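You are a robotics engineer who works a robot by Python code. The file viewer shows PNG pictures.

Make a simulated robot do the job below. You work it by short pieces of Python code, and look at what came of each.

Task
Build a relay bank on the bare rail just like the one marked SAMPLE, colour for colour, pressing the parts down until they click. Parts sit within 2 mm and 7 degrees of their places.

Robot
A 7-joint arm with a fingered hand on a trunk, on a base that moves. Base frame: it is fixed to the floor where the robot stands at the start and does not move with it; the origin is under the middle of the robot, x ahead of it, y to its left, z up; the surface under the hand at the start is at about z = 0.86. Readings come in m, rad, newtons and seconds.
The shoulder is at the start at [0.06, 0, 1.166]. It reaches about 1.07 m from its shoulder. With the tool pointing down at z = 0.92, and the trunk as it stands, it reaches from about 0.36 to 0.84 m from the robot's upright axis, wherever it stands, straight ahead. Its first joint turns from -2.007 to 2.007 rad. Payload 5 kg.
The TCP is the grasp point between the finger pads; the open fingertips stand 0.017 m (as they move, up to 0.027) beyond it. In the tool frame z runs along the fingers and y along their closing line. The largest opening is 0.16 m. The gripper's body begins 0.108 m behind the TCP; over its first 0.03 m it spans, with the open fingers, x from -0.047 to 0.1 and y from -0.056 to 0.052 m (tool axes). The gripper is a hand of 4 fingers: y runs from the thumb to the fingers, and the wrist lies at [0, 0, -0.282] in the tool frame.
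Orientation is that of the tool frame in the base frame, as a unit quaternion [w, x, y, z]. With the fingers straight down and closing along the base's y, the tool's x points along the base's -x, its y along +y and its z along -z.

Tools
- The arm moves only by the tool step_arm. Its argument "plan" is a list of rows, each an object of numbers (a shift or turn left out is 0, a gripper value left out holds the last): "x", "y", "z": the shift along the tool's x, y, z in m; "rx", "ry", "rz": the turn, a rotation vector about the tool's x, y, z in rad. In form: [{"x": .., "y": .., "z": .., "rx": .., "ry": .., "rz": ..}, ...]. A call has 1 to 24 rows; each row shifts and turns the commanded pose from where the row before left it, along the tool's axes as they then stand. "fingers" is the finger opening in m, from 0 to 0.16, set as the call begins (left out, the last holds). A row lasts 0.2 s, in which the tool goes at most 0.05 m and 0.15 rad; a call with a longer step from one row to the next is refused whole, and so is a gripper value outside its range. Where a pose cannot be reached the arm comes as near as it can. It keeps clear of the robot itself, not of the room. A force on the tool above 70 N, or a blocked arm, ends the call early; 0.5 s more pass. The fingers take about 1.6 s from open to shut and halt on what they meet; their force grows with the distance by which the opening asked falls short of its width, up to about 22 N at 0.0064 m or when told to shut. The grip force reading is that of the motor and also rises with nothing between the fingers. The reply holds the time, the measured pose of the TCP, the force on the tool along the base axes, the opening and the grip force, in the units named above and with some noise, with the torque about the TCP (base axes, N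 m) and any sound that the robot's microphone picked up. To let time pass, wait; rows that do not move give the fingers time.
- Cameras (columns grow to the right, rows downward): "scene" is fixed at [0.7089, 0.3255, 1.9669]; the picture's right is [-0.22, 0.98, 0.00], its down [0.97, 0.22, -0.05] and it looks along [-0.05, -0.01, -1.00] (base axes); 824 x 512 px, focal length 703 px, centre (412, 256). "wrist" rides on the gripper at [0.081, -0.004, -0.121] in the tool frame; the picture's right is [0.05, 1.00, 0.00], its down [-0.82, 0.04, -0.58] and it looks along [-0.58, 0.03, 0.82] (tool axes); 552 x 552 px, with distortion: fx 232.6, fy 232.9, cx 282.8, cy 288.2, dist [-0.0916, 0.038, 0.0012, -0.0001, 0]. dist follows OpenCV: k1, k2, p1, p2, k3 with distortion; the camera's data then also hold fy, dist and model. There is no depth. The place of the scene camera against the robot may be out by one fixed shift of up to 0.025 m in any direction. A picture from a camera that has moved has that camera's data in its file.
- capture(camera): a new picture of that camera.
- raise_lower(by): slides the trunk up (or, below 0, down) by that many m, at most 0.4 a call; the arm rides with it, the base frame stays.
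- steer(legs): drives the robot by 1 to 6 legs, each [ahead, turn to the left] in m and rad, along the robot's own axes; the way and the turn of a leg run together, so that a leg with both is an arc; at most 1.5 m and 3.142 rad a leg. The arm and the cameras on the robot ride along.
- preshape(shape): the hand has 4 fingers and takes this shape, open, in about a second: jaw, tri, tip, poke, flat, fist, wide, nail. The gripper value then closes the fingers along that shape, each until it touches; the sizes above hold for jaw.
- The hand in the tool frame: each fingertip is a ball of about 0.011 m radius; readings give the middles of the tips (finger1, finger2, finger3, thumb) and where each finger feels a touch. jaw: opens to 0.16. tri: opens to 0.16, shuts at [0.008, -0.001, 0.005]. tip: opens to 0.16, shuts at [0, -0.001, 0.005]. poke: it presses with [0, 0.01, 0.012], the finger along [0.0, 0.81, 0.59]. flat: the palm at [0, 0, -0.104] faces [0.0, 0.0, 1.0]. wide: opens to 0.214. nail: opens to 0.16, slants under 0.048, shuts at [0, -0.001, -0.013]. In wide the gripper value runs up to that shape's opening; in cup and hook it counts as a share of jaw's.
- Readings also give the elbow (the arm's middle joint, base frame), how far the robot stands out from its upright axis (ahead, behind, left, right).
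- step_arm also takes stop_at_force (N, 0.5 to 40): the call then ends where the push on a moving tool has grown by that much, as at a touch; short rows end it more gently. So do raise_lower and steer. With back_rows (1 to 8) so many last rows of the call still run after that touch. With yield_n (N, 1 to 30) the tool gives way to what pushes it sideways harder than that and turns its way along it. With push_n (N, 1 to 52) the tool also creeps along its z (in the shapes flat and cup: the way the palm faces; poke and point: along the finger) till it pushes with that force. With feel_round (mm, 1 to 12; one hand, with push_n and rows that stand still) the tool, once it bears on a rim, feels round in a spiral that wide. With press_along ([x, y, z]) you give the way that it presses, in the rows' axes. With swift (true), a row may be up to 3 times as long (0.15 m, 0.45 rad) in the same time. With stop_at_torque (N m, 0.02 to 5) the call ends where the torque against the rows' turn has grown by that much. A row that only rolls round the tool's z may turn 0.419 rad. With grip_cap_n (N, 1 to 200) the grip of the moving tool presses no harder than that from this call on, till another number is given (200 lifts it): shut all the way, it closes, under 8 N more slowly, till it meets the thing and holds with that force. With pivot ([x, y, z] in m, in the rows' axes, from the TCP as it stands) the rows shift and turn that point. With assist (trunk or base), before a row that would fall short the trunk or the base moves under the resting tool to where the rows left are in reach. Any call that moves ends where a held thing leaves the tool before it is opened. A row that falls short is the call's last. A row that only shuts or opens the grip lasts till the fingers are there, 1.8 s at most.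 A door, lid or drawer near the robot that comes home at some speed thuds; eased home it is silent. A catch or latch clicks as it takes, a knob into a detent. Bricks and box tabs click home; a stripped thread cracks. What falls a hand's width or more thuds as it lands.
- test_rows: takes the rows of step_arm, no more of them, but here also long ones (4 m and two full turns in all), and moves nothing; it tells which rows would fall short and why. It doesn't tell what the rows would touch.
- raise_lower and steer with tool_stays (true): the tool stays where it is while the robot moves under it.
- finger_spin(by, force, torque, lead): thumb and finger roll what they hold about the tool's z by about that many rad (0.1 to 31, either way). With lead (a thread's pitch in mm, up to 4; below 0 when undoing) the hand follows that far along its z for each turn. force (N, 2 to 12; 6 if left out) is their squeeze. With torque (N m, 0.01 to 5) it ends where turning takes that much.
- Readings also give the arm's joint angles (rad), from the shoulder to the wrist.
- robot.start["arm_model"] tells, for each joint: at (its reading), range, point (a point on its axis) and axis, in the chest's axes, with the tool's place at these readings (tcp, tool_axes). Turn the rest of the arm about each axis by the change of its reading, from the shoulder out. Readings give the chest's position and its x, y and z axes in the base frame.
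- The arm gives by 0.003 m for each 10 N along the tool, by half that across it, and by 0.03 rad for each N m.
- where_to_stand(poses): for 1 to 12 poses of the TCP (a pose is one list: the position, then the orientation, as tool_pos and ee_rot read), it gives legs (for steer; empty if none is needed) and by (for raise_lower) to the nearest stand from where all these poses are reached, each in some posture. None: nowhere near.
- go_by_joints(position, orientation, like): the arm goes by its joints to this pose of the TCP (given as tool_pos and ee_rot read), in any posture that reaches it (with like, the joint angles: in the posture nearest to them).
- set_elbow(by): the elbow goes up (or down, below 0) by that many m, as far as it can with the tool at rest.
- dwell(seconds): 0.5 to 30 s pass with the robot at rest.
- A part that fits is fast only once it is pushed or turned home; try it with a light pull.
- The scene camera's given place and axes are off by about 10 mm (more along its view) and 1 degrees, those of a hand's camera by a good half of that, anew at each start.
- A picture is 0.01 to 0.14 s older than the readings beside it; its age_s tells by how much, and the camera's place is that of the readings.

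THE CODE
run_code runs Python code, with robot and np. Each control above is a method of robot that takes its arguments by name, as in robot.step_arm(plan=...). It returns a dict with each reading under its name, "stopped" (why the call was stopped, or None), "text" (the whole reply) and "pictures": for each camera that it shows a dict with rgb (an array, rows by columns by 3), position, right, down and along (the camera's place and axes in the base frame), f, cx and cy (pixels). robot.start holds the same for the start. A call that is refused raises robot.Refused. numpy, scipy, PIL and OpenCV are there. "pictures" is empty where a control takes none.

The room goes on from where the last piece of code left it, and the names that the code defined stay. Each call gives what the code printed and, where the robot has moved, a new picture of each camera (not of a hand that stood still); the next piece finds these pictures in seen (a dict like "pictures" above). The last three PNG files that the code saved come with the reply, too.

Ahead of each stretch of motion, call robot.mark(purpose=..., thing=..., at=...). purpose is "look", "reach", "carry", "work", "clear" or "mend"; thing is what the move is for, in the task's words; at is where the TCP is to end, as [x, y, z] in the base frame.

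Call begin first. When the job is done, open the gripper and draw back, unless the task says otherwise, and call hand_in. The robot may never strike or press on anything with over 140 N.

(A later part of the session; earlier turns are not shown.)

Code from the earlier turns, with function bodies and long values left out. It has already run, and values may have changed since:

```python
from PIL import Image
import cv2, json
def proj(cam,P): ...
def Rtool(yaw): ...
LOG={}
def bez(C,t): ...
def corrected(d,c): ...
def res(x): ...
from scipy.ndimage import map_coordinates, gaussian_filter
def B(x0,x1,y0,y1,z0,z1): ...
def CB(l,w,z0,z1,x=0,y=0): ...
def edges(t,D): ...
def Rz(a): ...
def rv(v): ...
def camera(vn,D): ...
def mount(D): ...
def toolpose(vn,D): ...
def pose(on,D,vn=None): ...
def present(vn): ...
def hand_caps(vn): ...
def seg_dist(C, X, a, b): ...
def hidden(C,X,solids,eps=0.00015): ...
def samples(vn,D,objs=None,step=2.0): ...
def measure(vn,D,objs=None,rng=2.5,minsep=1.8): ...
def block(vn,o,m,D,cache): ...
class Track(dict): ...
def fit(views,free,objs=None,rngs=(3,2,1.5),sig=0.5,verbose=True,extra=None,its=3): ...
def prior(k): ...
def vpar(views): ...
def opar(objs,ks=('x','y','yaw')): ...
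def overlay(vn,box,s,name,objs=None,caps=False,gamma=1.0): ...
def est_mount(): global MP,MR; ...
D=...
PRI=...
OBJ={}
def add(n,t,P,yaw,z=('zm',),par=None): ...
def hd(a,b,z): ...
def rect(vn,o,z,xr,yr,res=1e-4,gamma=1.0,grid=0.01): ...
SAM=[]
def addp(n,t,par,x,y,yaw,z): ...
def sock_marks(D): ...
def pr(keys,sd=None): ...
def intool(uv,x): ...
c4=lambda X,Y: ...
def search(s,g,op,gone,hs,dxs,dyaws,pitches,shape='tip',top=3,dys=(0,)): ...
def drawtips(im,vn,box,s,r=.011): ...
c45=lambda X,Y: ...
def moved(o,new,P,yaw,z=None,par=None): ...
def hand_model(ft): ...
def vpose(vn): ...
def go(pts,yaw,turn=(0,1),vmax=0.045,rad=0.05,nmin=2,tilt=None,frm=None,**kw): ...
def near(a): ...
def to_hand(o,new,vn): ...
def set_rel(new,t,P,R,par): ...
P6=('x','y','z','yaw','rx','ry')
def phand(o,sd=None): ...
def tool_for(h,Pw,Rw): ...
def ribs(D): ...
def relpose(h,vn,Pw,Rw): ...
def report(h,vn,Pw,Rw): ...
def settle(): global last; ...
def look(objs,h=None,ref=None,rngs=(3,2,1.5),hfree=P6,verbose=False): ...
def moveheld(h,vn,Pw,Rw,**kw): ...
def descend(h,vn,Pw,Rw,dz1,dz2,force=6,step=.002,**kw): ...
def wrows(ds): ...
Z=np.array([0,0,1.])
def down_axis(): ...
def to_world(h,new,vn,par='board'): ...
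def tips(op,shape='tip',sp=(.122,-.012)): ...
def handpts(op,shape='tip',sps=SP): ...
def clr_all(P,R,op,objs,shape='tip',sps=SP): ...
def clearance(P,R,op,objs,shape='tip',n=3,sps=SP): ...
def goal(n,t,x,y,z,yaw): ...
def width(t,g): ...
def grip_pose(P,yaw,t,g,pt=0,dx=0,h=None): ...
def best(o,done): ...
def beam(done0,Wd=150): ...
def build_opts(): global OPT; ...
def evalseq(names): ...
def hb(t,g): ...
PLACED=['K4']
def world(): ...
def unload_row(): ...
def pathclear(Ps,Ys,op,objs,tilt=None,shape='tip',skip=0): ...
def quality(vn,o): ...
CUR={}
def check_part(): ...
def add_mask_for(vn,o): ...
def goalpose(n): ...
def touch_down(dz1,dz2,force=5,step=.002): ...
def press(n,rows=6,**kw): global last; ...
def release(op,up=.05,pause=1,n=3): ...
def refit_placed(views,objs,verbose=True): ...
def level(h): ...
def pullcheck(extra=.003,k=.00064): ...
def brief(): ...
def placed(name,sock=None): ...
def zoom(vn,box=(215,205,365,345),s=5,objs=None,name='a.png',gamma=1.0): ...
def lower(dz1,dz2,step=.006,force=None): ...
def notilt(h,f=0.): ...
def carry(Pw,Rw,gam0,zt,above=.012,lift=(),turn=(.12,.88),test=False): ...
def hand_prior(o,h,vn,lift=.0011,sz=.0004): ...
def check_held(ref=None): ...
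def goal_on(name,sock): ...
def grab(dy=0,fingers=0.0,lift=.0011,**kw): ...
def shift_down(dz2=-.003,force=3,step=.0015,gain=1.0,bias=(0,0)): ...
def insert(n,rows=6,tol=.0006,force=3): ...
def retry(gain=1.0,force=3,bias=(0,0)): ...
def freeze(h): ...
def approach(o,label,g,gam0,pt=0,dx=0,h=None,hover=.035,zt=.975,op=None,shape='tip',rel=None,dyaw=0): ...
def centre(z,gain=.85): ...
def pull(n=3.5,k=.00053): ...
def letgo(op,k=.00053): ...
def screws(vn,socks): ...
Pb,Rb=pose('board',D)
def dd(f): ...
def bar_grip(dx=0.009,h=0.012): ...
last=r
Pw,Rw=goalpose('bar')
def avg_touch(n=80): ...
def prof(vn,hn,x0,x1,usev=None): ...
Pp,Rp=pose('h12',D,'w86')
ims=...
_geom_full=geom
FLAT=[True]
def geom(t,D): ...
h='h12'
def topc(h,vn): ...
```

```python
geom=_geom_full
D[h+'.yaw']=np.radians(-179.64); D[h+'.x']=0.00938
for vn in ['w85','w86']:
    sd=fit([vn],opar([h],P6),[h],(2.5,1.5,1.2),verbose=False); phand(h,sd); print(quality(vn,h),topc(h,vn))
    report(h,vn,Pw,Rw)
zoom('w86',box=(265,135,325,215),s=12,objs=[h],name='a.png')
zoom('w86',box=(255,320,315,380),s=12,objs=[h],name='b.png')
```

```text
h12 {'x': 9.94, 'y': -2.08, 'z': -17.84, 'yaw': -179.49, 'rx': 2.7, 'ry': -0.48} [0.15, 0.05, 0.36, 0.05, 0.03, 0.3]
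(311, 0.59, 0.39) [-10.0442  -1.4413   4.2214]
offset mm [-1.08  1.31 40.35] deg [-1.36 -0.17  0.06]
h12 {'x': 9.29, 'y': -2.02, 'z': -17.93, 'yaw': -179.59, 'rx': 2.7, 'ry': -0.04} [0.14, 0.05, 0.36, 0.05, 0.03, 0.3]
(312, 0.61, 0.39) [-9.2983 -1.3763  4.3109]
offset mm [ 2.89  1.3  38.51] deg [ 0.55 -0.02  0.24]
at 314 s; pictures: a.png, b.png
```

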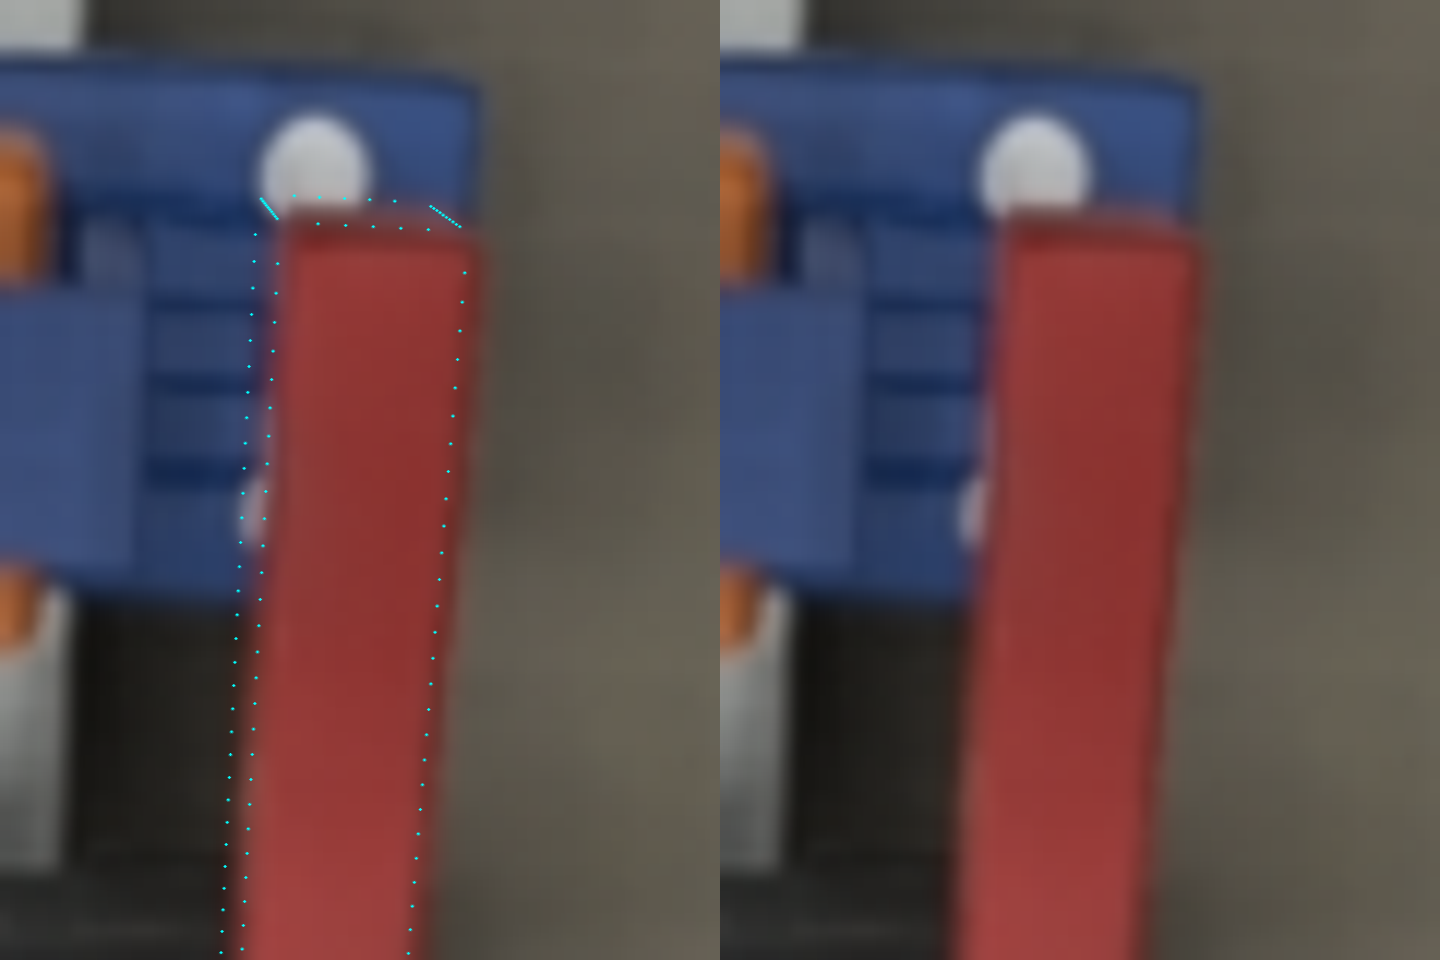

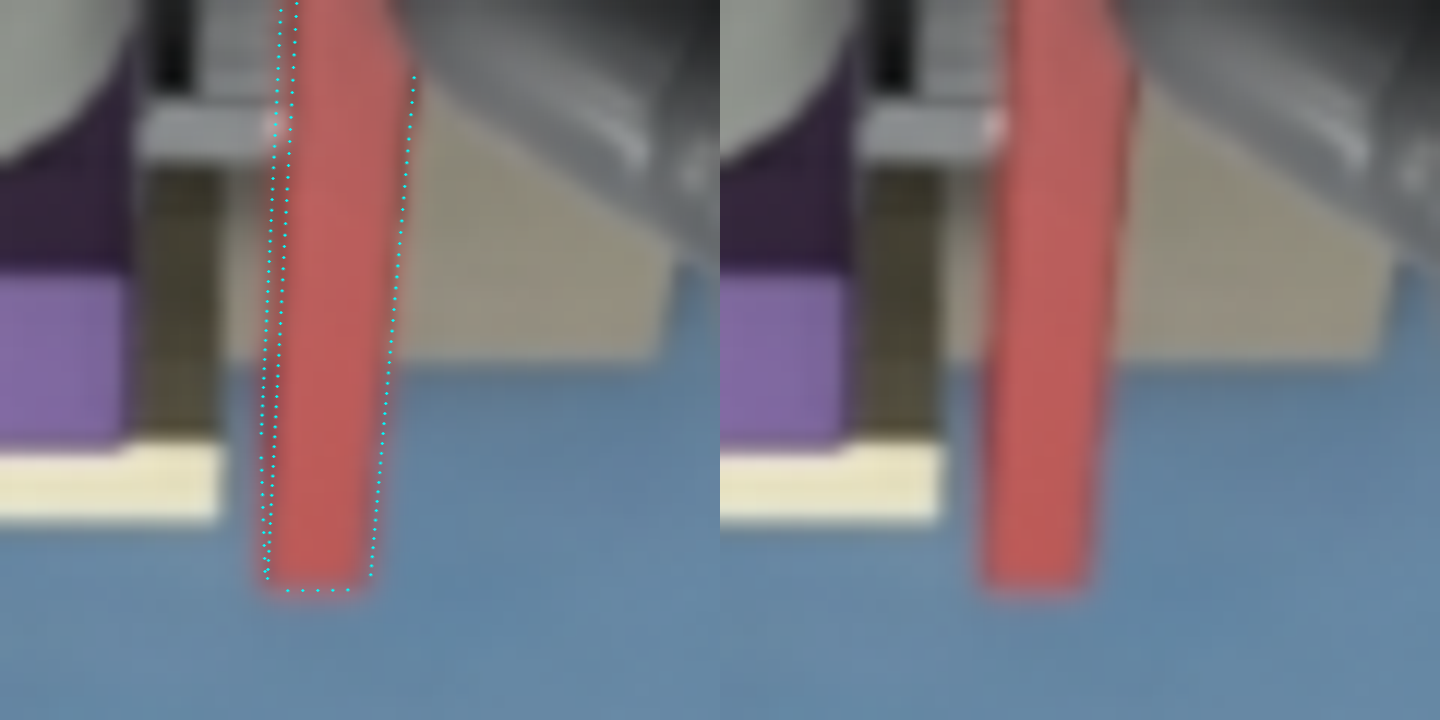

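```python
print([o for o in OBJ if OBJ[o]['t']=='bar'])
res_=[]
for o in [o for o in OBJ if OBJ[o]['t']=='bar' and o not in('G_bar','h12')]:
  Pp,Rp=pose(o,D)
  for vn in LOG:
    if not isinstance(LOG[vn],dict) or 'dist' not in LOG[vn] or vn in('w85','w86'): continue
    try: cam=camera(vn,D)
    except Exception as e: continue
    c=Rp.T@(cam['position']-Pp)
    for x in (-0.06,0,0.06):
        p=Pp+Rp[:,0]*x
        if (p-cam['position'])@cam['along']<0.03: continue
        uv=proj(cam,[p,p+Z*0.0136])
        if uv.min()<10 or uv.max()>540: continue
        dv=cam['position']-p; dist=np.linalg.norm(dv)
        res_.append((round(abs(c[1])/dist/dist*232*0.0136,1),o,vn,x,np.round(uv[0]).tolist()))
res_.sort(reverse=True)
for r_ in res_[:30]: print(r_)
```

```text
['bar', 'S_bar', 'G_bar', 'h12']
(np.float64(8.2), 'bar', 'w76', -0.06, [499.0, 333.0])
(np.float64(7.5), 'bar', 'w6', -0.06, [372.0, 252.0])
(np.float64(7.4), 'bar', 'w19', -0.06, [151.0, 408.0])
(np.float64(7.1), 'bar', 'w75', -0.06, [468.0, 303.0])
(np.float64(7.1), 'S_bar', 'w47', 0, [264.0, 446.0])
(np.float64(7.0), 'S_bar', 'w47', 0.06, [303.0, 446.0])
(np.float64(7.0), 'S_bar', 'w46', 0, [264.0, 443.0])
(np.float64(7.0), 'S_bar', 'w45', 0, [264.0, 442.0])
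(np.float64(7.0), 'S_bar', 'w43', 0, [270.0, 441.0])
(np.float64(6.9), 'bar', 'w25', -0.06, [84.0, 359.0])
(np.float64(6.9), 'S_bar', 'w47', -0.06, [225.0, 445.0])
(np.float64(6.9), 'S_bar', 'w46', 0.06, [302.0, 444.0])
(np.float64(6.9), 'S_bar', 'w45', 0.06, [302.0, 442.0])
(np.float64(6.9), 'S_bar', 'w44', 0.06, [302.0, 440.0])
(np.float64(6.9), 'S_bar', 'w44', 0, [264.0, 439.0])
(np.float64(6.9), 'S_bar', 'w43', 0.06, [308.0, 441.0])
(np.float64(6.8), 'bar', 'w76', 0, [462.0, 372.0])
(np.float64(6.8), 'S_bar', 'w46', -0.06, [225.0, 443.0])
(np.float64(6.8), 'S_bar', 'w45', -0.06, [225.0, 441.0])
(np.float64(6.8), 'S_bar', 'w44', -0.06, [225.0, 439.0])
(np.float64(6.8), 'S_bar', 'w43', -0.06, [231.0, 440.0])
(np.float64(6.7), 'bar', 'w60', -0.06, [336.0, 383.0])
(np.float64(6.7), 'bar', 'w18', -0.06, [165.0, 381.0])
(np.float64(6.5), 'bar', 'w19', 0, [103.0, 403.0])
(np.float64(6.1), 'bar', 'w24', -0.06, [108.0, 329.0])
(np.float64(6.1), 'S_bar', 'w74', 0, [527.0, 366.0])
(np.float64(6.1), 'S_bar', 'w72', 0, [525.0, 364.0])
(np.float64(6.1), 'S_bar', 'w57', 0, [525.0, 364.0])
(np.float64(6.1), 'S_bar', 'w56', 0, [525.0, 363.0])
(np.float64(6.1), 'S_bar', 'w37', -0.06, [514.0, 315.0])
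at 314 s; pictures: none, as the robot has not moved
```

```python
def cr(vn,u,v,w=45,hh=30,s=8):
    im=LOG[vn]['rgb'].astype(np.float32)
    M_=np.float32([[s,0,-(u-w)*s],[0,s,-(v-hh)*s]])
    o=cv2.warpAffine(im,M_,(2*w*s,2*hh*s),flags=cv2.INTER_CUBIC)
    o=(np.clip(o/255,0,1)**0.7*255).astype(np.uint8)
    cam=camera(vn,D); Pp,Rp=pose('bar',D)
    for x in (-0.083,-0.075,-0.025,0.025,0.075,0.083):
        for y in (-0.004,0.004):
            for z,c in ((0,(0,255,0)),(0.0136,(0,255,255))):
                if abs(x)<0.08 and z>0: continue
                uv=proj(cam,Pp+Rp@np.array([x,y if abs(x)>0.08 else 0,z]))[0]
                cv2.circle(o,(int((uv[0]-u+w)*s),int((uv[1]-v+hh)*s)),2,c,-1)
    return o
Image.fromarray(np.vstack([np.hstack([cr('w76',495,335),cr('w6',372,252)]),np.hstack([cr('w19',141,408),cr('w75',468,303)]),np.hstack([cr('w60',336,383),cr('w18',155,381)])])).save('a.png')
```

```text
at 314 s; pictures: a.png
```

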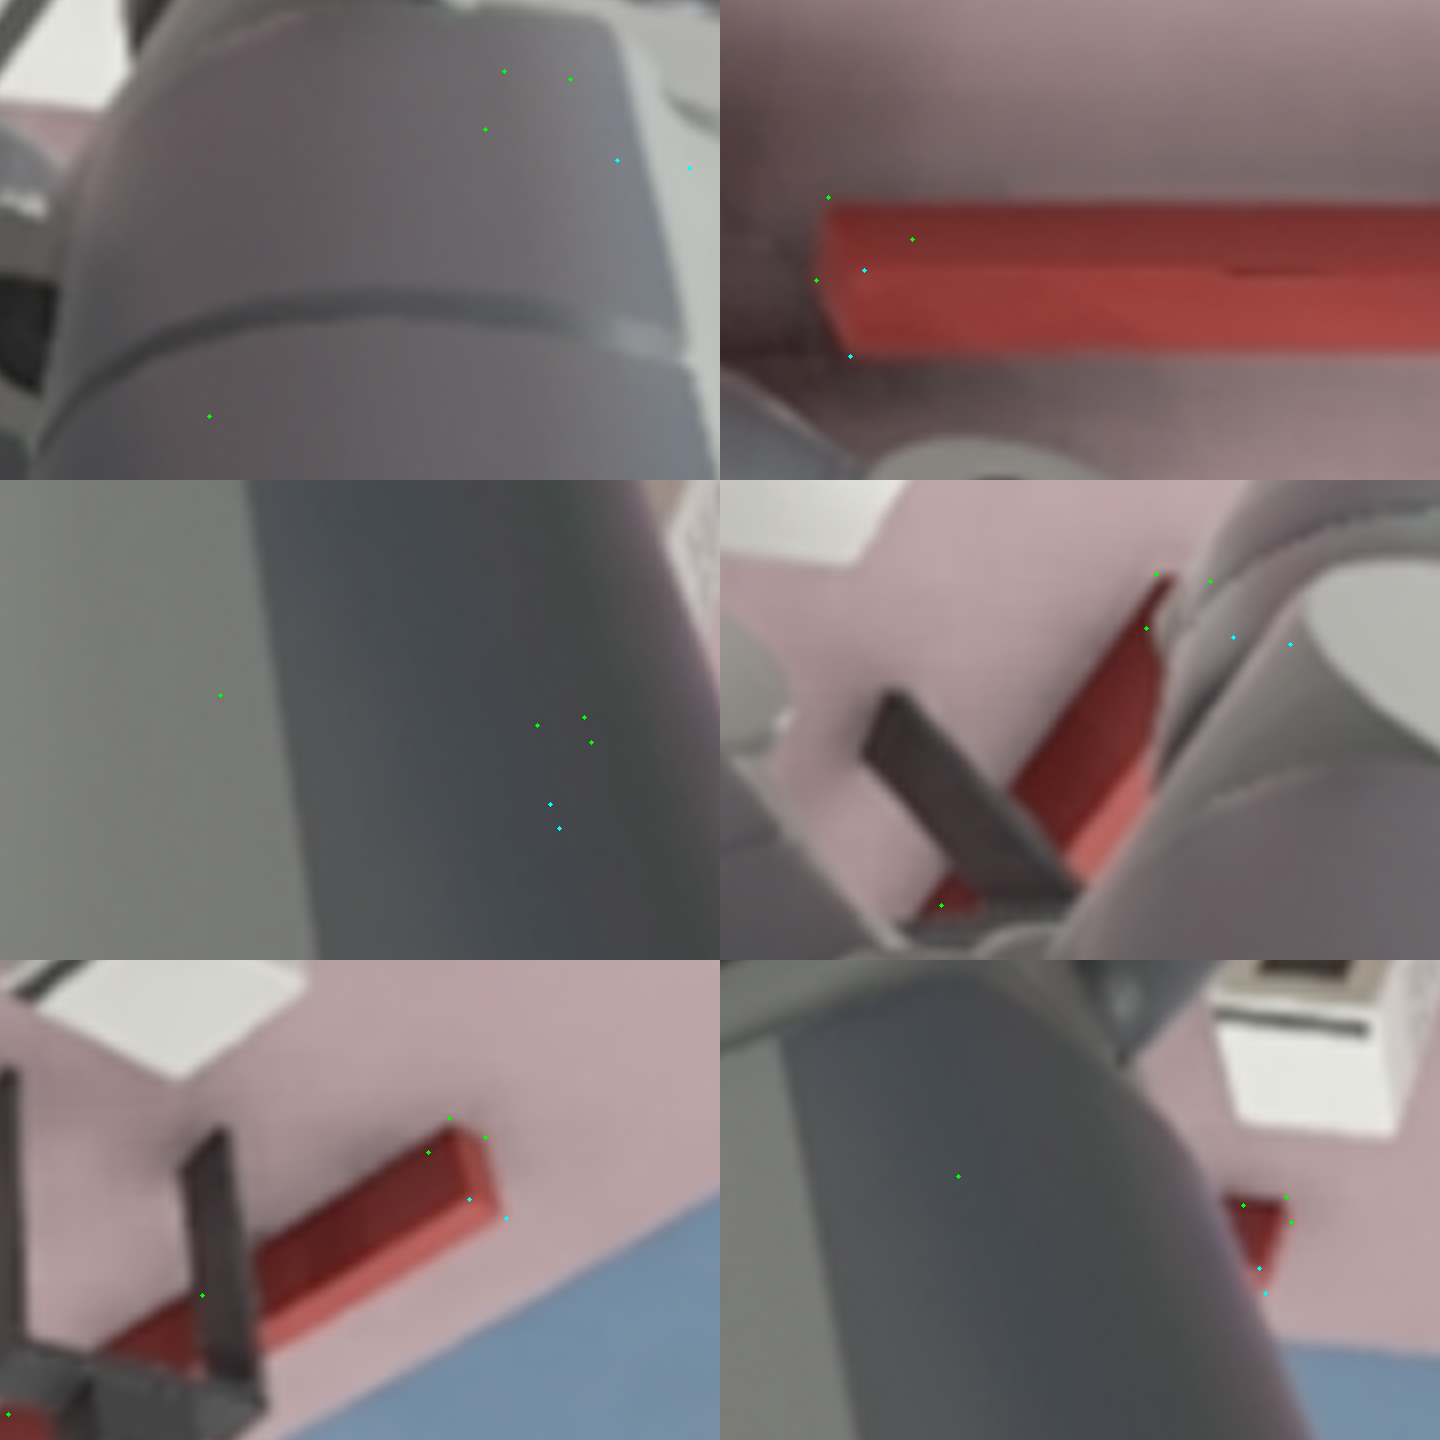

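```python
D[h+'.rx']=np.radians(0.8); PRI[h+'.rx']=(np.radians(0.8),0.0005); D[h+'.y']=-0.00156
for vn in ['w86']:
    sd=fit([vn],opar([h],P6),[h],(2.5,1.5,1.2),verbose=False); phand(h,sd); print(quality(vn,h),topc(h,vn))
    report(h,vn,Pw,Rw)
PRI[h+'.ry']=(D[h+'.ry'],0.003); PRI[h+'.z']=(D[h+'.z'],0.0003)
Pt,y_,tl=tool_for(h,Pw,Rw); print(Pt,np.degrees(y_),tl)
for dz in (0.03,0.015,0.0): print(dz,clearance(Pt+Z*dz,Rtool(y_)@rv(tl),0.004,PLACED,'jaw'))
robot.mark(purpose='carry',thing='red bar',at=[round(float(x),4) for x in Pt])
lower(.033,.0145,force=3)
zoom(CUR['vn'],box=(200,110,390,400),s=4,objs=PLACED+[CUR['h_']],name='a.png',gamma=0.7)
```

```text
h12 {'x': 9.37, 'y': -1.59, 'z': -17.95, 'yaw': -179.63, 'rx': 0.8, 'ry': -0.05} [0.13, 0.05, 0.37, 0.05, 0.03, 0.32]
(313, 0.71, 0.43) [-9.3845 -1.3997  4.3124]
offset mm [ 2.81  0.87 38.51] deg [-1.35 -0.04  0.19]
[0.7249 0.0211 0.9171] -67.49445925655432 [-0.014  -0.0008  0.    ]
0.03 [(13.3, 'C3', 'f3'), (13.7, 'R3', 'th'), (27.9, 'C1', 'f1')]
0.015 [(10.9, 'C3', 'th'), (11.7, 'R3', 'th'), (16.7, 'K2', 'f1')]
0.0 [(2.1, 'K2', 'th'), (2.3, 'K3', 'f3'), (6.0, 'R3', 'th')]
t 315.5 P [0.7254 0.0196 0.9327] yaw -67.32 tilt [-0.0136 -0.0017] F [-0.1, -0.1, 0.0]  M [0.02, 0.02, -0.02] op 0.0031 g 21.4 
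    ['touch: [[0.0305, 0.0033, 0.0059], [0.0005, 0.003, 0.0064], [-0.0298, 0.003, 0.0056], [0.0001, -0.0054, 0.0056]]']
h12 {'x': 9.43, 'y': -1.56, 'z': -18.0, 'yaw': -179.72, 'rx': 0.8, 'ry': -0.06} [0.11, 0.05, 0.24, 0.05, 0.03, 0.15]
w87 view corr [-1.34  0.7   1.65 -0.88  0.21 -1.14]
quality (310, 0.62, 0.41)
offset mm [-1.36  0.68 14.84] deg [0.03 0.1  0.12]
at 316 s; pictures: scene, wrist, a.png
```

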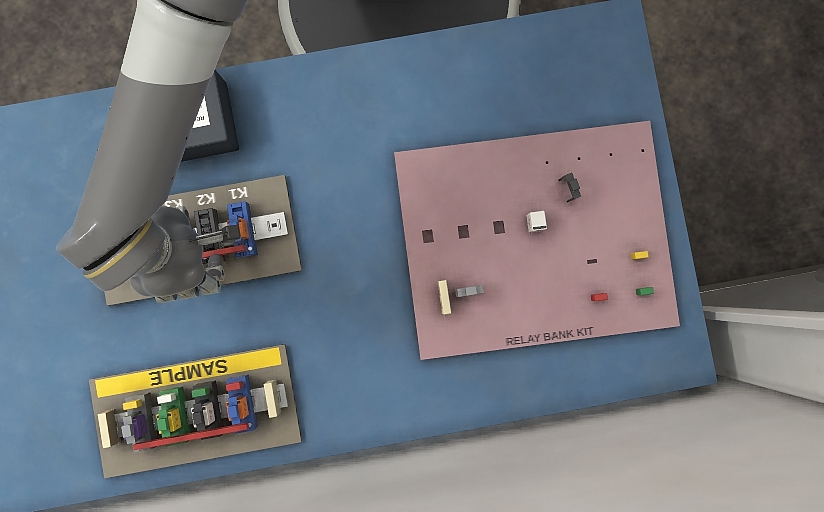

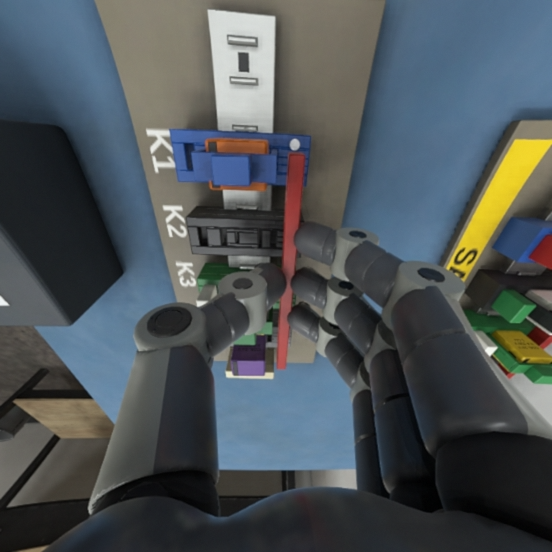

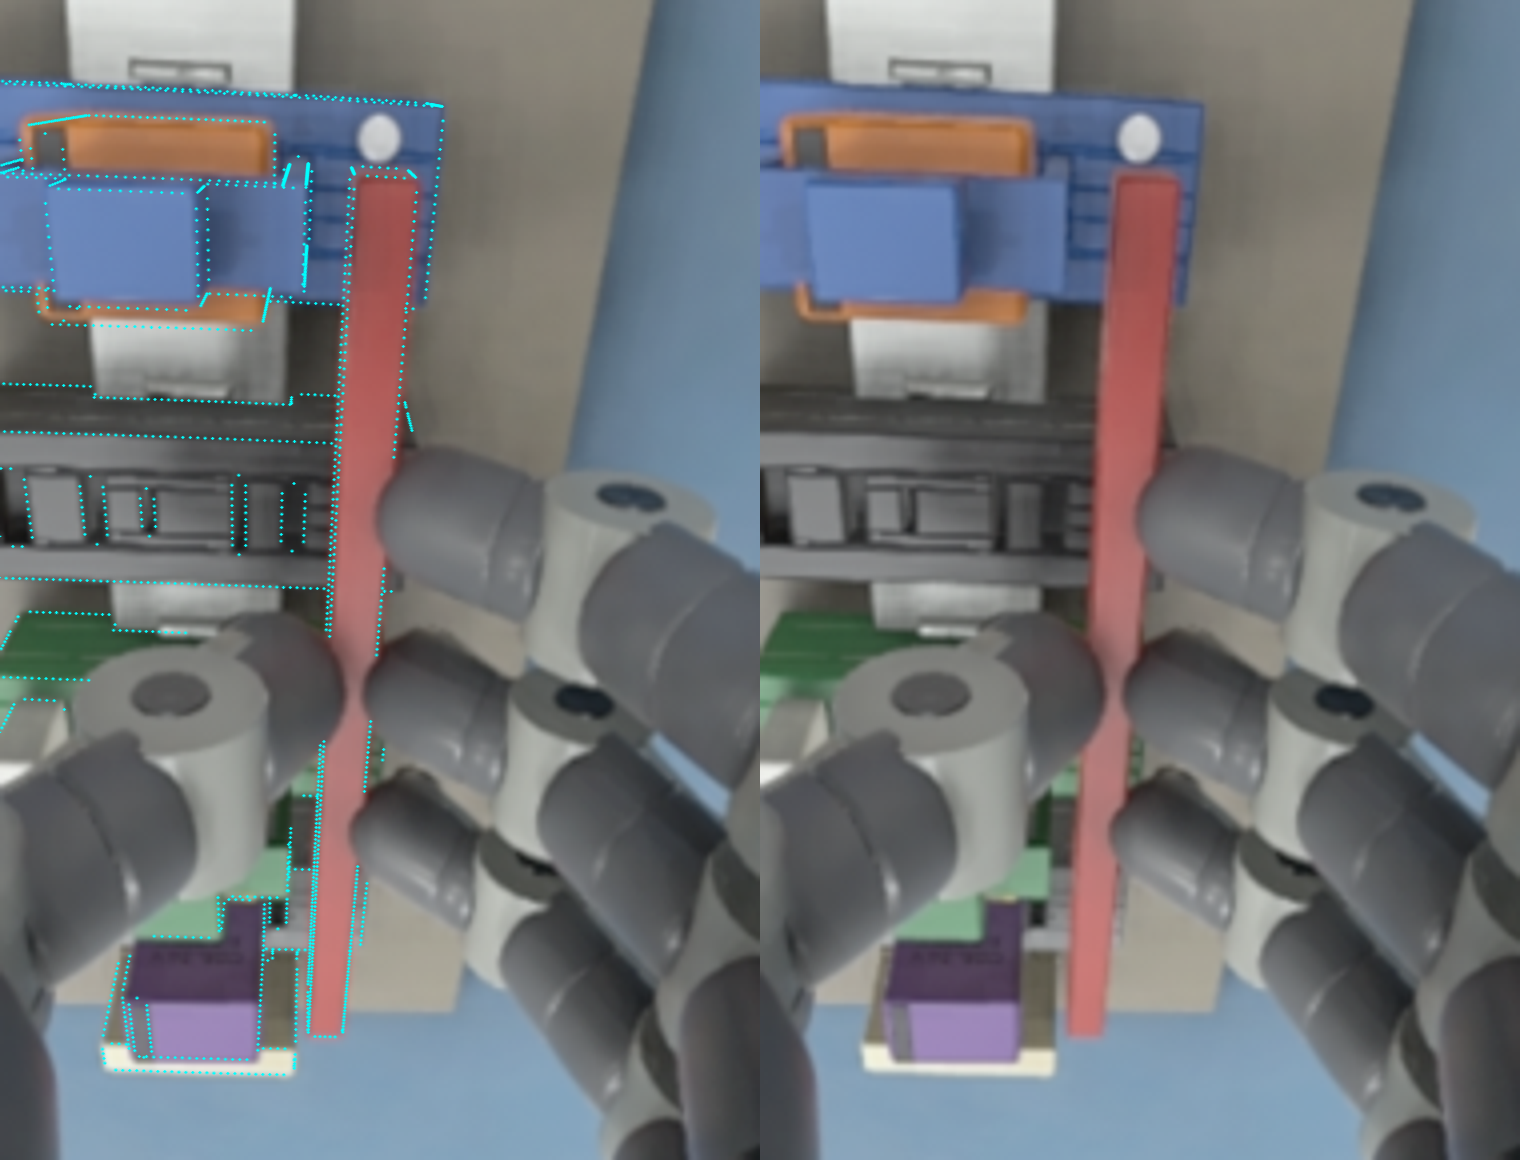

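```python
centre(.0115)
```

```text
t 317.0 P [0.7258 0.0219 0.9297] yaw -67.38 tilt [-0.0133 -0.0017] F [0.5, 0.6, -0.2] [-0.16, 0.42, -0.44] M [0.02, -0.03, 0.0] op 0.0031 g 22.3 
    ['touch: [[0.0299, 0.0035, 0.0059], [-0.0006, 0.0028, 0.0058], [-0.03, 0.0029, 0.0071], [-0.0001, -0.0039, 0.0049]]']
h12 {'x': 9.38, 'y': -1.59, 'z': -17.97, 'yaw': -179.8, 'rx': 0.8, 'ry': -0.05} [0.12, 0.05, 0.24, 0.05, 0.03, 0.15]
w88 view corr [-0.22  1.52  1.13 -1.22  0.45 -0.72]
quality (312, 0.6, 0.36)
offset mm [ 0.11  0.1  11.27] deg [0.06 0.11 0.06]
at 317 s; pictures: scene, wrist
```

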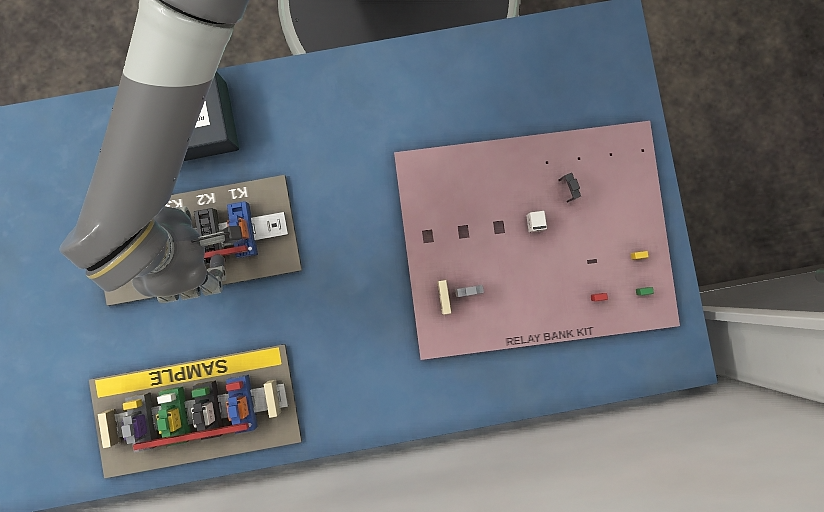

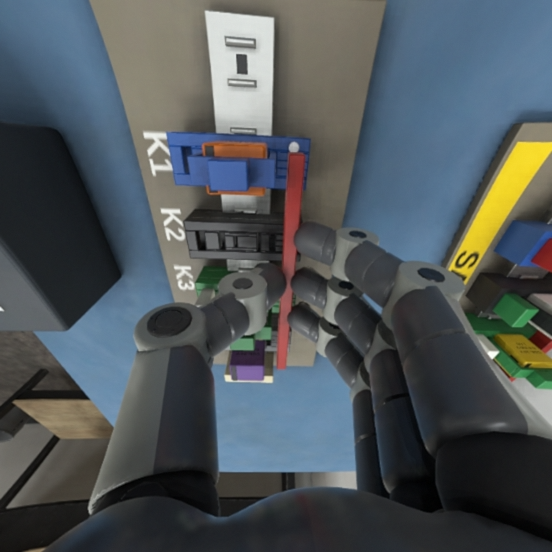

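```python
shift_down(force=3)
print(CUR['snap'])
```

```text
t 319.7 P [0.7261 0.0218 0.9184] yaw -67.39 tilt [-0.014  -0.0024] F [-0.2, -0.2, 0.5]  M [-0.02, 0.01, -0.03] op 0.0031 g 21.9 STOP stopped in row 11: the force on the tool changed by as much as was ask
    ['touch: [[0.0294, 0.0025, 0.0057], [-0.0005, 0.0028, 0.0064], [-0.0297, 0.003, 0.0059], [-0.0006, -0.0051, 0.0065]]']
h12 {'x': 9.28, 'y': -1.55, 'z': -17.96, 'yaw': -179.79, 'rx': 0.8, 'ry': -0.07} [0.15, 0.04, 0.24, 0.05, 0.03, 0.15]
w89 view corr [-1.08  0.58  0.96 -0.35 -0.14 -0.92]
quality (289, 0.62, 0.36)
offset mm [-0.15 -0.27 -0.11] deg [0.01 0.1  0.03]
False
at 320 s; pictures: scene, wrist
```

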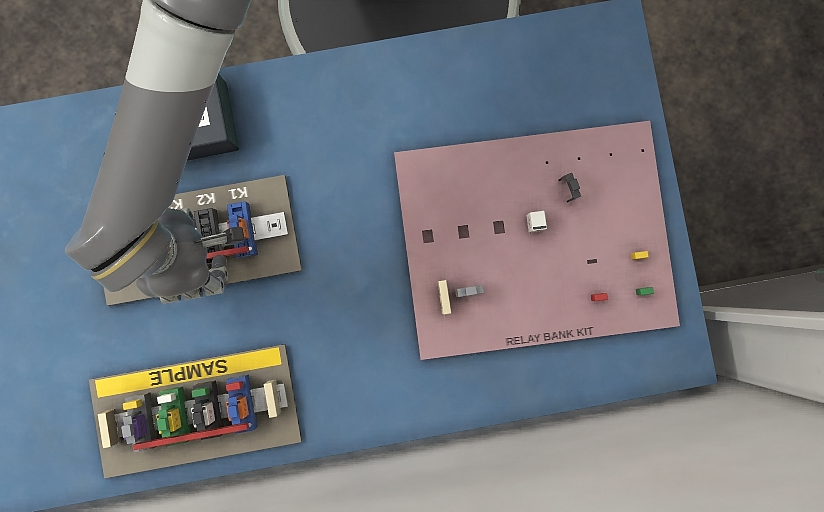

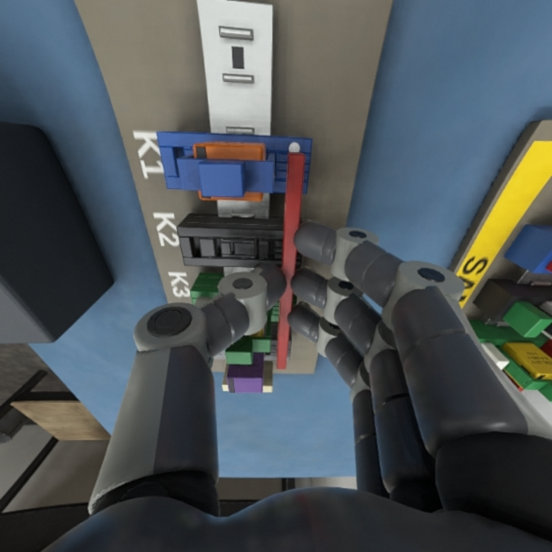

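```python
ok=press(18,6); print(ok)
check_held()
```

```text
t 321.1 P [0.7272 0.0219 0.9174] yaw -67.38 tilt [-0.0194 -0.0066] F [-2.9, -0.2, 18.7] [-2.81, 0.95, 13.86] M [-0.01, 0.04, 0.02] op 0.0032 g 22.1 
    ['touch: [[0.0298, 0.0026, 0.0057], [0.0, 0.0027, 0.0058], [-0.0299, 0.0028, 0.0057], [0.0001, -0.0062, 0.0066]]']
False
h12 {'x': 8.56, 'y': -1.38, 'z': -17.79, 'yaw': -179.83, 'rx': 0.8, 'ry': 0.01} [0.12, 0.04, 0.28, 0.05, 0.03, 0.16]
w90 view corr [-0.8  -0.03  1.41  0.16 -0.32  0.48]
quality (241, 0.6, 0.34)
offset mm [ 0.47 -0.58 -1.06] deg [-0.26  0.43 -0.02]
at 321 s; pictures: scene, wrist
```

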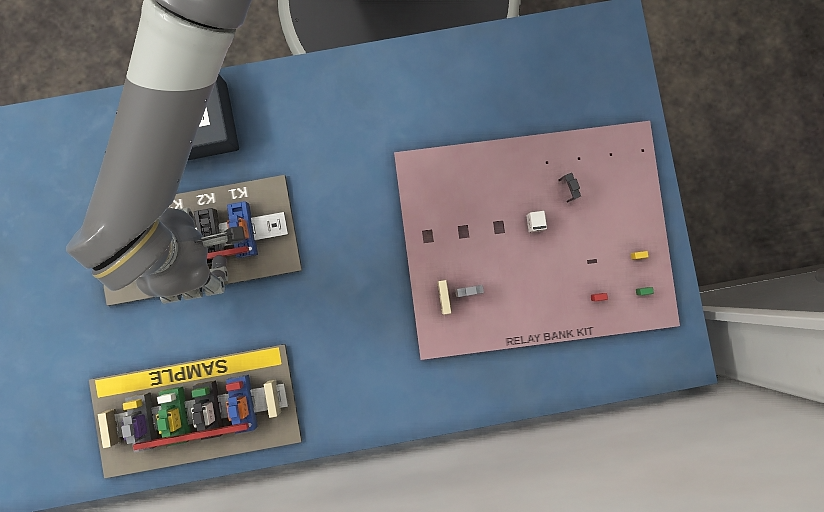

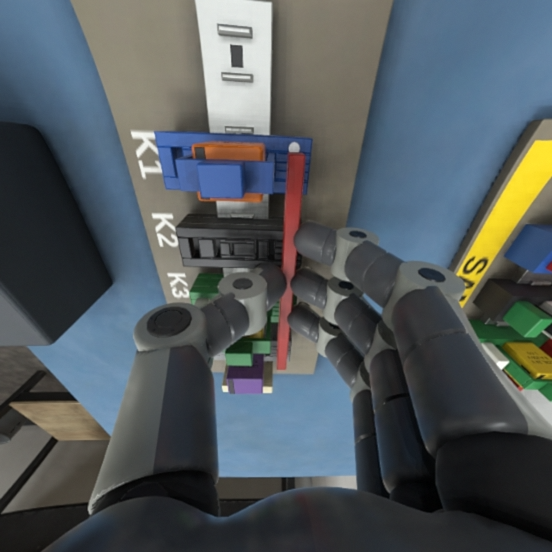

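```python
ok=press(30,6); print(ok)
print(last['text'])
check_held()
```

```text
t 322.5 P [0.7277 0.0212 0.9173] yaw -67.37 tilt [-0.0191 -0.0071] F [-4.4, 1.2, 29.6] [-4.26, 1.22, 27.15] M [0.0, 0.2, 0.02] op 0.0044 g 22.1 
    ['touch: [[0.0305, 0.0021, 0.0045], [-0.0003, 0.0032, 0.005], [-0.0299, 0.0022, 0.0069], [0.0007, -0.0085, 0.0073]]']
False
time: 322.5
tool_pos: [0.7275, 0.0215, 0.9172]
ee_rot: [0.008, 0.555, 0.832, 0.006]
contact_force: [-4.4, 1.2, 29.6]
mean force: [-4.26, 1.22, 27.15]
moment: [0.0, 0.2, 0.02]
opening: 0.0044
grasp_force: 22.1
shape: jaw
fingertips: [[0.0302, 0.0094, 0.0057], [0.0004, 0.0099, 0.0059], [-0.0303, 0.0099, 0.006], [-0.0007, -0.0149, 0.0027]]
touch: [[0.0305, 0.0021, 0.0045], [-0.0003, 0.0032, 0.005], [-0.0299, 0.0022, 0.0069], [0.0007, -0.0085, 0.0073]]
joint angles: [0.661, 0.927, -0.119, 1.194, -0.206, 1.185, -1.035]
elbow: [0.3818, 0.126, 1.3668]
joints allow a turn about the tool's z of: [5.061, -2.269]
trunk travel left (down, up): [-0.774, 0.216]
robot x, y, heading: [0.0081, 0.162, 0.479]
stands out: [0.643, 0.302, 0.345, 0.519]
chest position: [0.0013, 0.162, 1.1663]
chest axes: [[0.8869, 0.4619, 0.0019], [-0.4619, 0.8869, -0.0016], [-0.0024, 0.0005, 1.0]]
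h12 {'x': 8.55, 'y': -1.44, 'z': -17.77, 'yaw': -179.84, 'rx': 0.8, 'ry': 0.01} [0.12, 0.04, 0.28, 0.04, 0.03, 0.16]
w91 view corr [-0.3  -0.26  2.18 -0.38  0.64 -0.19]
quality (240, 0.64, 0.33)
offset mm [ 0.44 -0.54 -1.49] deg [-0.28  0.47 -0.04]
at 323 s; pictures: scene, wrist
```

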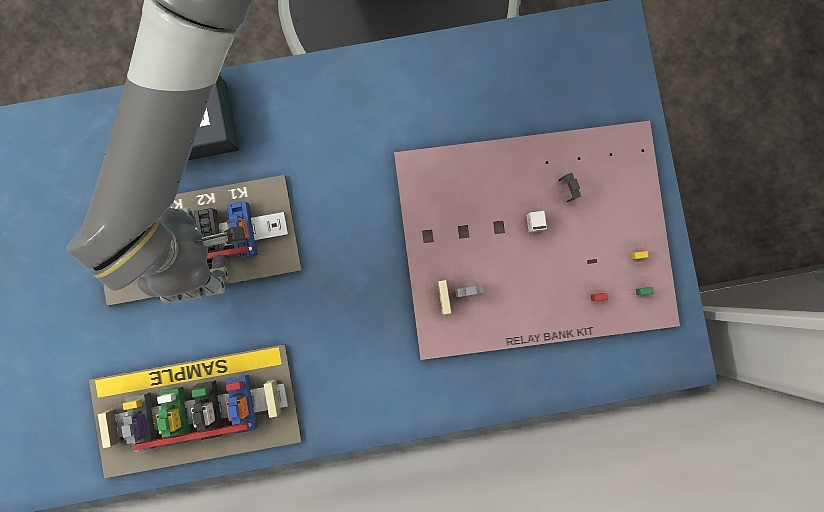

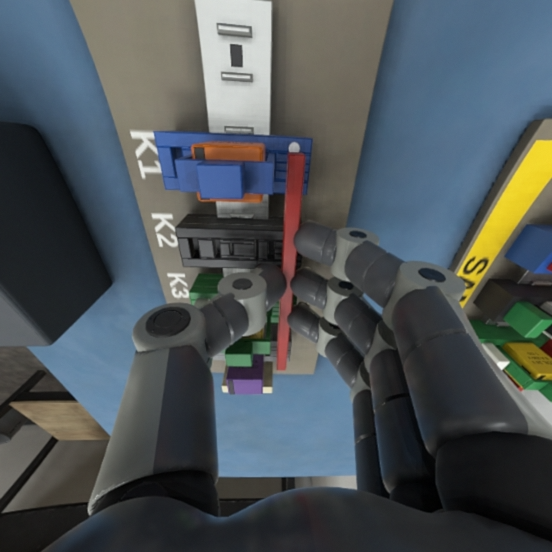

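```python
dd(pull); dd(press); dd(brief)
held=pull(4); print(held)
check_held()
```

```text
pull : np array last 'contact_force' [] () =>F; max 0 F 2 [] () F 2 =>; F np array 0.00025 0.00025 k () * Z n, k * * + =>d; run wrows d 0.5 * d 0.5 * d 0 * d 0 * () () brief () last 'mean force' [] 2 [] =>f; 'pop' last 'text' [] =>pop; pop <POP_JUMP_IF_> f, n 0.6 * <POP_JUMP_IF_> run wrows Z n, f + * k * Z 0 * Z 0 * () () brief () last 'mean force' [] 2 [] =>f; 'pop' last 'text' [] =>pop; pop <POP_JUMP_IF_> f -1.8 =>ok; print ok <POP_JUMP_IF_> 'held' <JUMP_FORWARD> 'NOT HELD' f () ok RET 

press : robot step_arm () rows * n down_axis () ('plan', 'push_n', 'press_along') kw () =>last; brief () 'snap' last 'text' [] <POP_JUMP_IF_> 'click' last 'text' [] RET 

brief : cur () =>P, R; =>y; last =>r; Rot from_matrix Rtool y () T R @ () as_rotvec () =>tl; print 't' r 'time' [] 'P' P 'yaw %.2f' np degrees y () % 'tilt' tl None 2 'F' r 'contact_force' [] r get 'mean force' '' () 'M' r 'moment' [] 'op' r 'opening' [] 'g' r 'grasp_force' [] r 'stopped' [] <POP_JUMP_IF_> 'STOP ' r 'stopped' [] None 70 + <JUMP_FORWARD> '' () r 'text' [] split '\n' () l =>l, l; split ':' () 0 [] ('time', 'tool_pos', 'ee_rot', 'contact_force', 'moment', 'opening', 'grasp_force', 'shape', 'fingertips', 'joint angles', 'elbow', 'trunk travel left (down, up)', 'robot x, y, heading', 'stands out', 'chest position', 'chest axes', 'mean force') <POP_JUMP_IF_> <JUMP_BACKWAR> l startswith ('joints allow', 'stopped in') () <POP_JUMP_IF_> <JUMP_BACKWAR> l <JUMP_BACKWAR> =>l; extra <POP_JUMP_IF_> print '   ' extra () RET =>l; 

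t 323.4 P [0.726  0.0211 0.918 ] yaw -67.26 tilt [-0.0163 -0.0047] F [1.3, 0.2, -1.4] [1.34, 0.53, -0.7] M [-0.01, -0.02, 0.04] op 0.0035 g 22.4 
    ['touch: [[0.0299, 0.0022, 0.0054], [0.0005, 0.0033, 0.0065], [-0.0297, 0.0038, 0.0057], [0.0003, -0.0052, 0.0064]]']
t 324.1 P [0.7265 0.0219 0.9197] yaw -67.26 tilt [-0.017  -0.0051] F [2.1, 0.8, -1.9] [2.19, 0.94, -1.91] M [0.0, -0.03, 0.03] op 0.0035 g 22.1 
    ['touch: [[0.0306, 0.0027, 0.0061], [0.0003, 0.003, 0.0061], [-0.0297, 0.0035, 0.0055], [0.0001, -0.0053, 0.0067]]']
held -1.91
True
h12 {'x': 9.61, 'y': -1.37, 'z': -17.78, 'yaw': -180.08, 'rx': 0.8, 'ry': 0.02} [0.1, 0.05, 0.25, 0.05, 0.03, 0.15]
w92 view corr [-1.42  0.29  0.97  0.13 -0.39 -1.  ]
quality (316, 0.64, 0.44)
offset mm [0.52 0.34 1.56] deg [-0.08  0.23 -0.2 ]
at 324 s; pictures: scene, wrist
```

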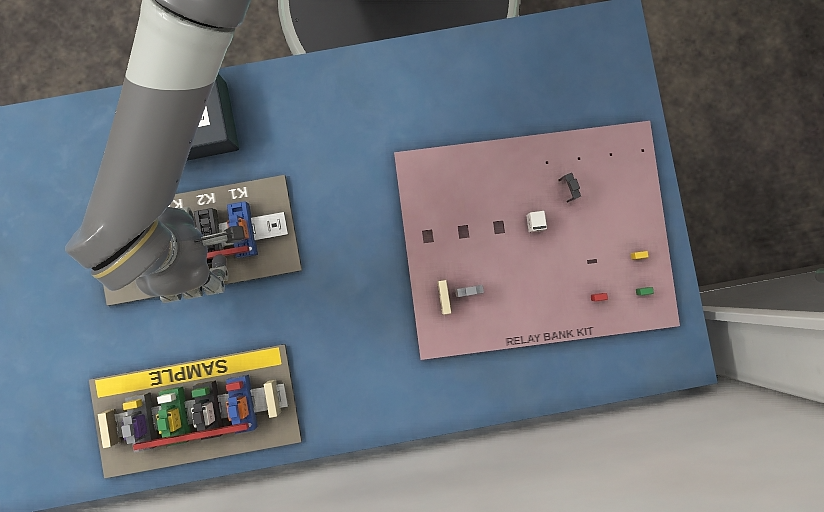

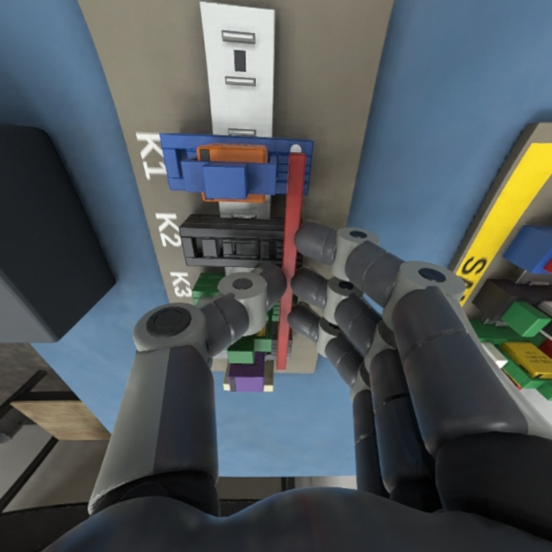

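```python
print(OBJ['S_bar'],{k:round(v*1000,2) for k,v in D.items() if k.startswith('S_bar')})
print(SAM)
vs=[v for v in LOG if isinstance(LOG[v],dict) and 'S_bar' in LOG[v].get('objs',[])]
print(vs)
Pp,Rp=pose('S_bar',D)
def cr2(vn,p,w=60,hh=35,s=7,objs=('S_bar',)):
    cam=camera(vn,D); u,v=proj(cam,p)[0]
    im=LOG[vn]['rgb'].astype(np.float32)
    M_=np.float32([[s,0,-(u-w)*s],[0,s,-(v-hh)*s]])
    o=cv2.warpAffine(im,M_,(2*w*s,2*hh*s),flags=cv2.INTER_CUBIC)
    o=(np.clip(o/255,0,1)**0.7*255).astype(np.uint8)
    for on in objs:
      Pq,Rq_=pose(on,D,vn)
      for x in (-0.083,0.083):
        for y in (-0.004,0.004):
            for z,c in ((0,(0,255,0)),(0.0136,(0,255,255))):
                uv=proj(cam,Pq+Rq_@np.array([x,y,z]))[0]
                cv2.circle(o,(int((uv[0]-u+w)*s),int((uv[1]-v+hh)*s)),2,c,-1)
    cv2.putText(o,vn,(5,20),0,0.7,(255,255,255),2)
    return o
cand=[]
for vn in LOG:
    if not isinstance(LOG[vn],dict) or 'dist' not in LOG[vn]: continue
    cam=camera(vn,D)
    for x in (-0.07,0.07):
        p=Pp+Rp[:,0]*x
        if (p-cam['position'])@cam['along']<0.03: continue
        uv=proj(cam,p)[0]
        if uv.min()<5 or uv.max()>547: continue
        pix=LOG[vn]['rgb'][int(round(proj(cam,p+Z*0.0136)[0][1])).__index__()%552,int(round(proj(cam,p+Z*0.0136)[0][0]))%552].astype(float)
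        if pix[0]>1.6*pix[1]: cand.append((round(np.linalg.norm(p-cam['position']),3),vn,x,np.round(Rb.T@(cam['position']-p),2).tolist()))
cand.sort(); 
for c_ in cand[:25]: print(c_)
ims=[cr2(c_[1],Pp+Rp[:,0]*c_[2]) for c_ in cand[:18:3]]
Image.fromarray(np.vstack([np.hstack(ims[i:i+2]) for i in (0,2,4)])).save('a.png')
```

```text
{'t': 'bar', 'z': ('zS0', 'sH', 'zB'), 'par': 'sboard'} {'S_bar.x': np.float64(30.45), 'S_bar.y': 0, 'S_bar.yaw': 1570.8}
['S_sock0', 'S_rel0', 'S_clip0', 'S_tag0', 'S_sock1', 'S_rel1', 'S_clip1', 'S_tag1', 'S_sock2', 'S_rel2', 'S_clip2', 'S_tag2', 'S_sock3', 'S_rel3', 'S_clip3', 'S_tag3', 'S_stop0', 'S_stop1', 'S_bar']
[]
(np.float64(0.363), 'w89', -0.07, [-0.26, 0.21, 0.14])
(np.float64(0.363), 'w90', -0.07, [-0.26, 0.21, 0.14])
(np.float64(0.363), 'w91', -0.07, [-0.26, 0.21, 0.14])
(np.float64(0.367), 'w88', -0.07, [-0.26, 0.21, 0.15])
(np.float64(0.369), 'w87', -0.07, [-0.26, 0.21, 0.15])
(np.float64(0.425), 'w43', 0.07, [-0.39, -0.05, 0.15])
(np.float64(0.427), 'w47', 0.07, [-0.4, -0.06, 0.14])
(np.float64(0.428), 'w46', 0.07, [-0.4, -0.06, 0.14])
(np.float64(0.429), 'w45', 0.07, [-0.4, -0.06, 0.14])
(np.float64(0.431), 'w44', 0.07, [-0.4, -0.06, 0.15])
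(np.float64(0.541), 'w3', 0.07, [-0.31, 0.36, 0.25])
(np.float64(0.658), 'w0', -0.07, [-0.51, 0.19, 0.37])
(np.float64(0.682), 'w2', 0.07, [-0.4, 0.41, 0.37])
(np.float64(0.682), 'w2b', 0.07, [-0.4, 0.41, 0.37])
(np.float64(0.698), 'w36', 0.07, [-0.27, 0.63, 0.14])
(np.float64(0.709), 'w35', 0.07, [-0.27, 0.63, 0.17])
at 324 s; pictures: a.png
```

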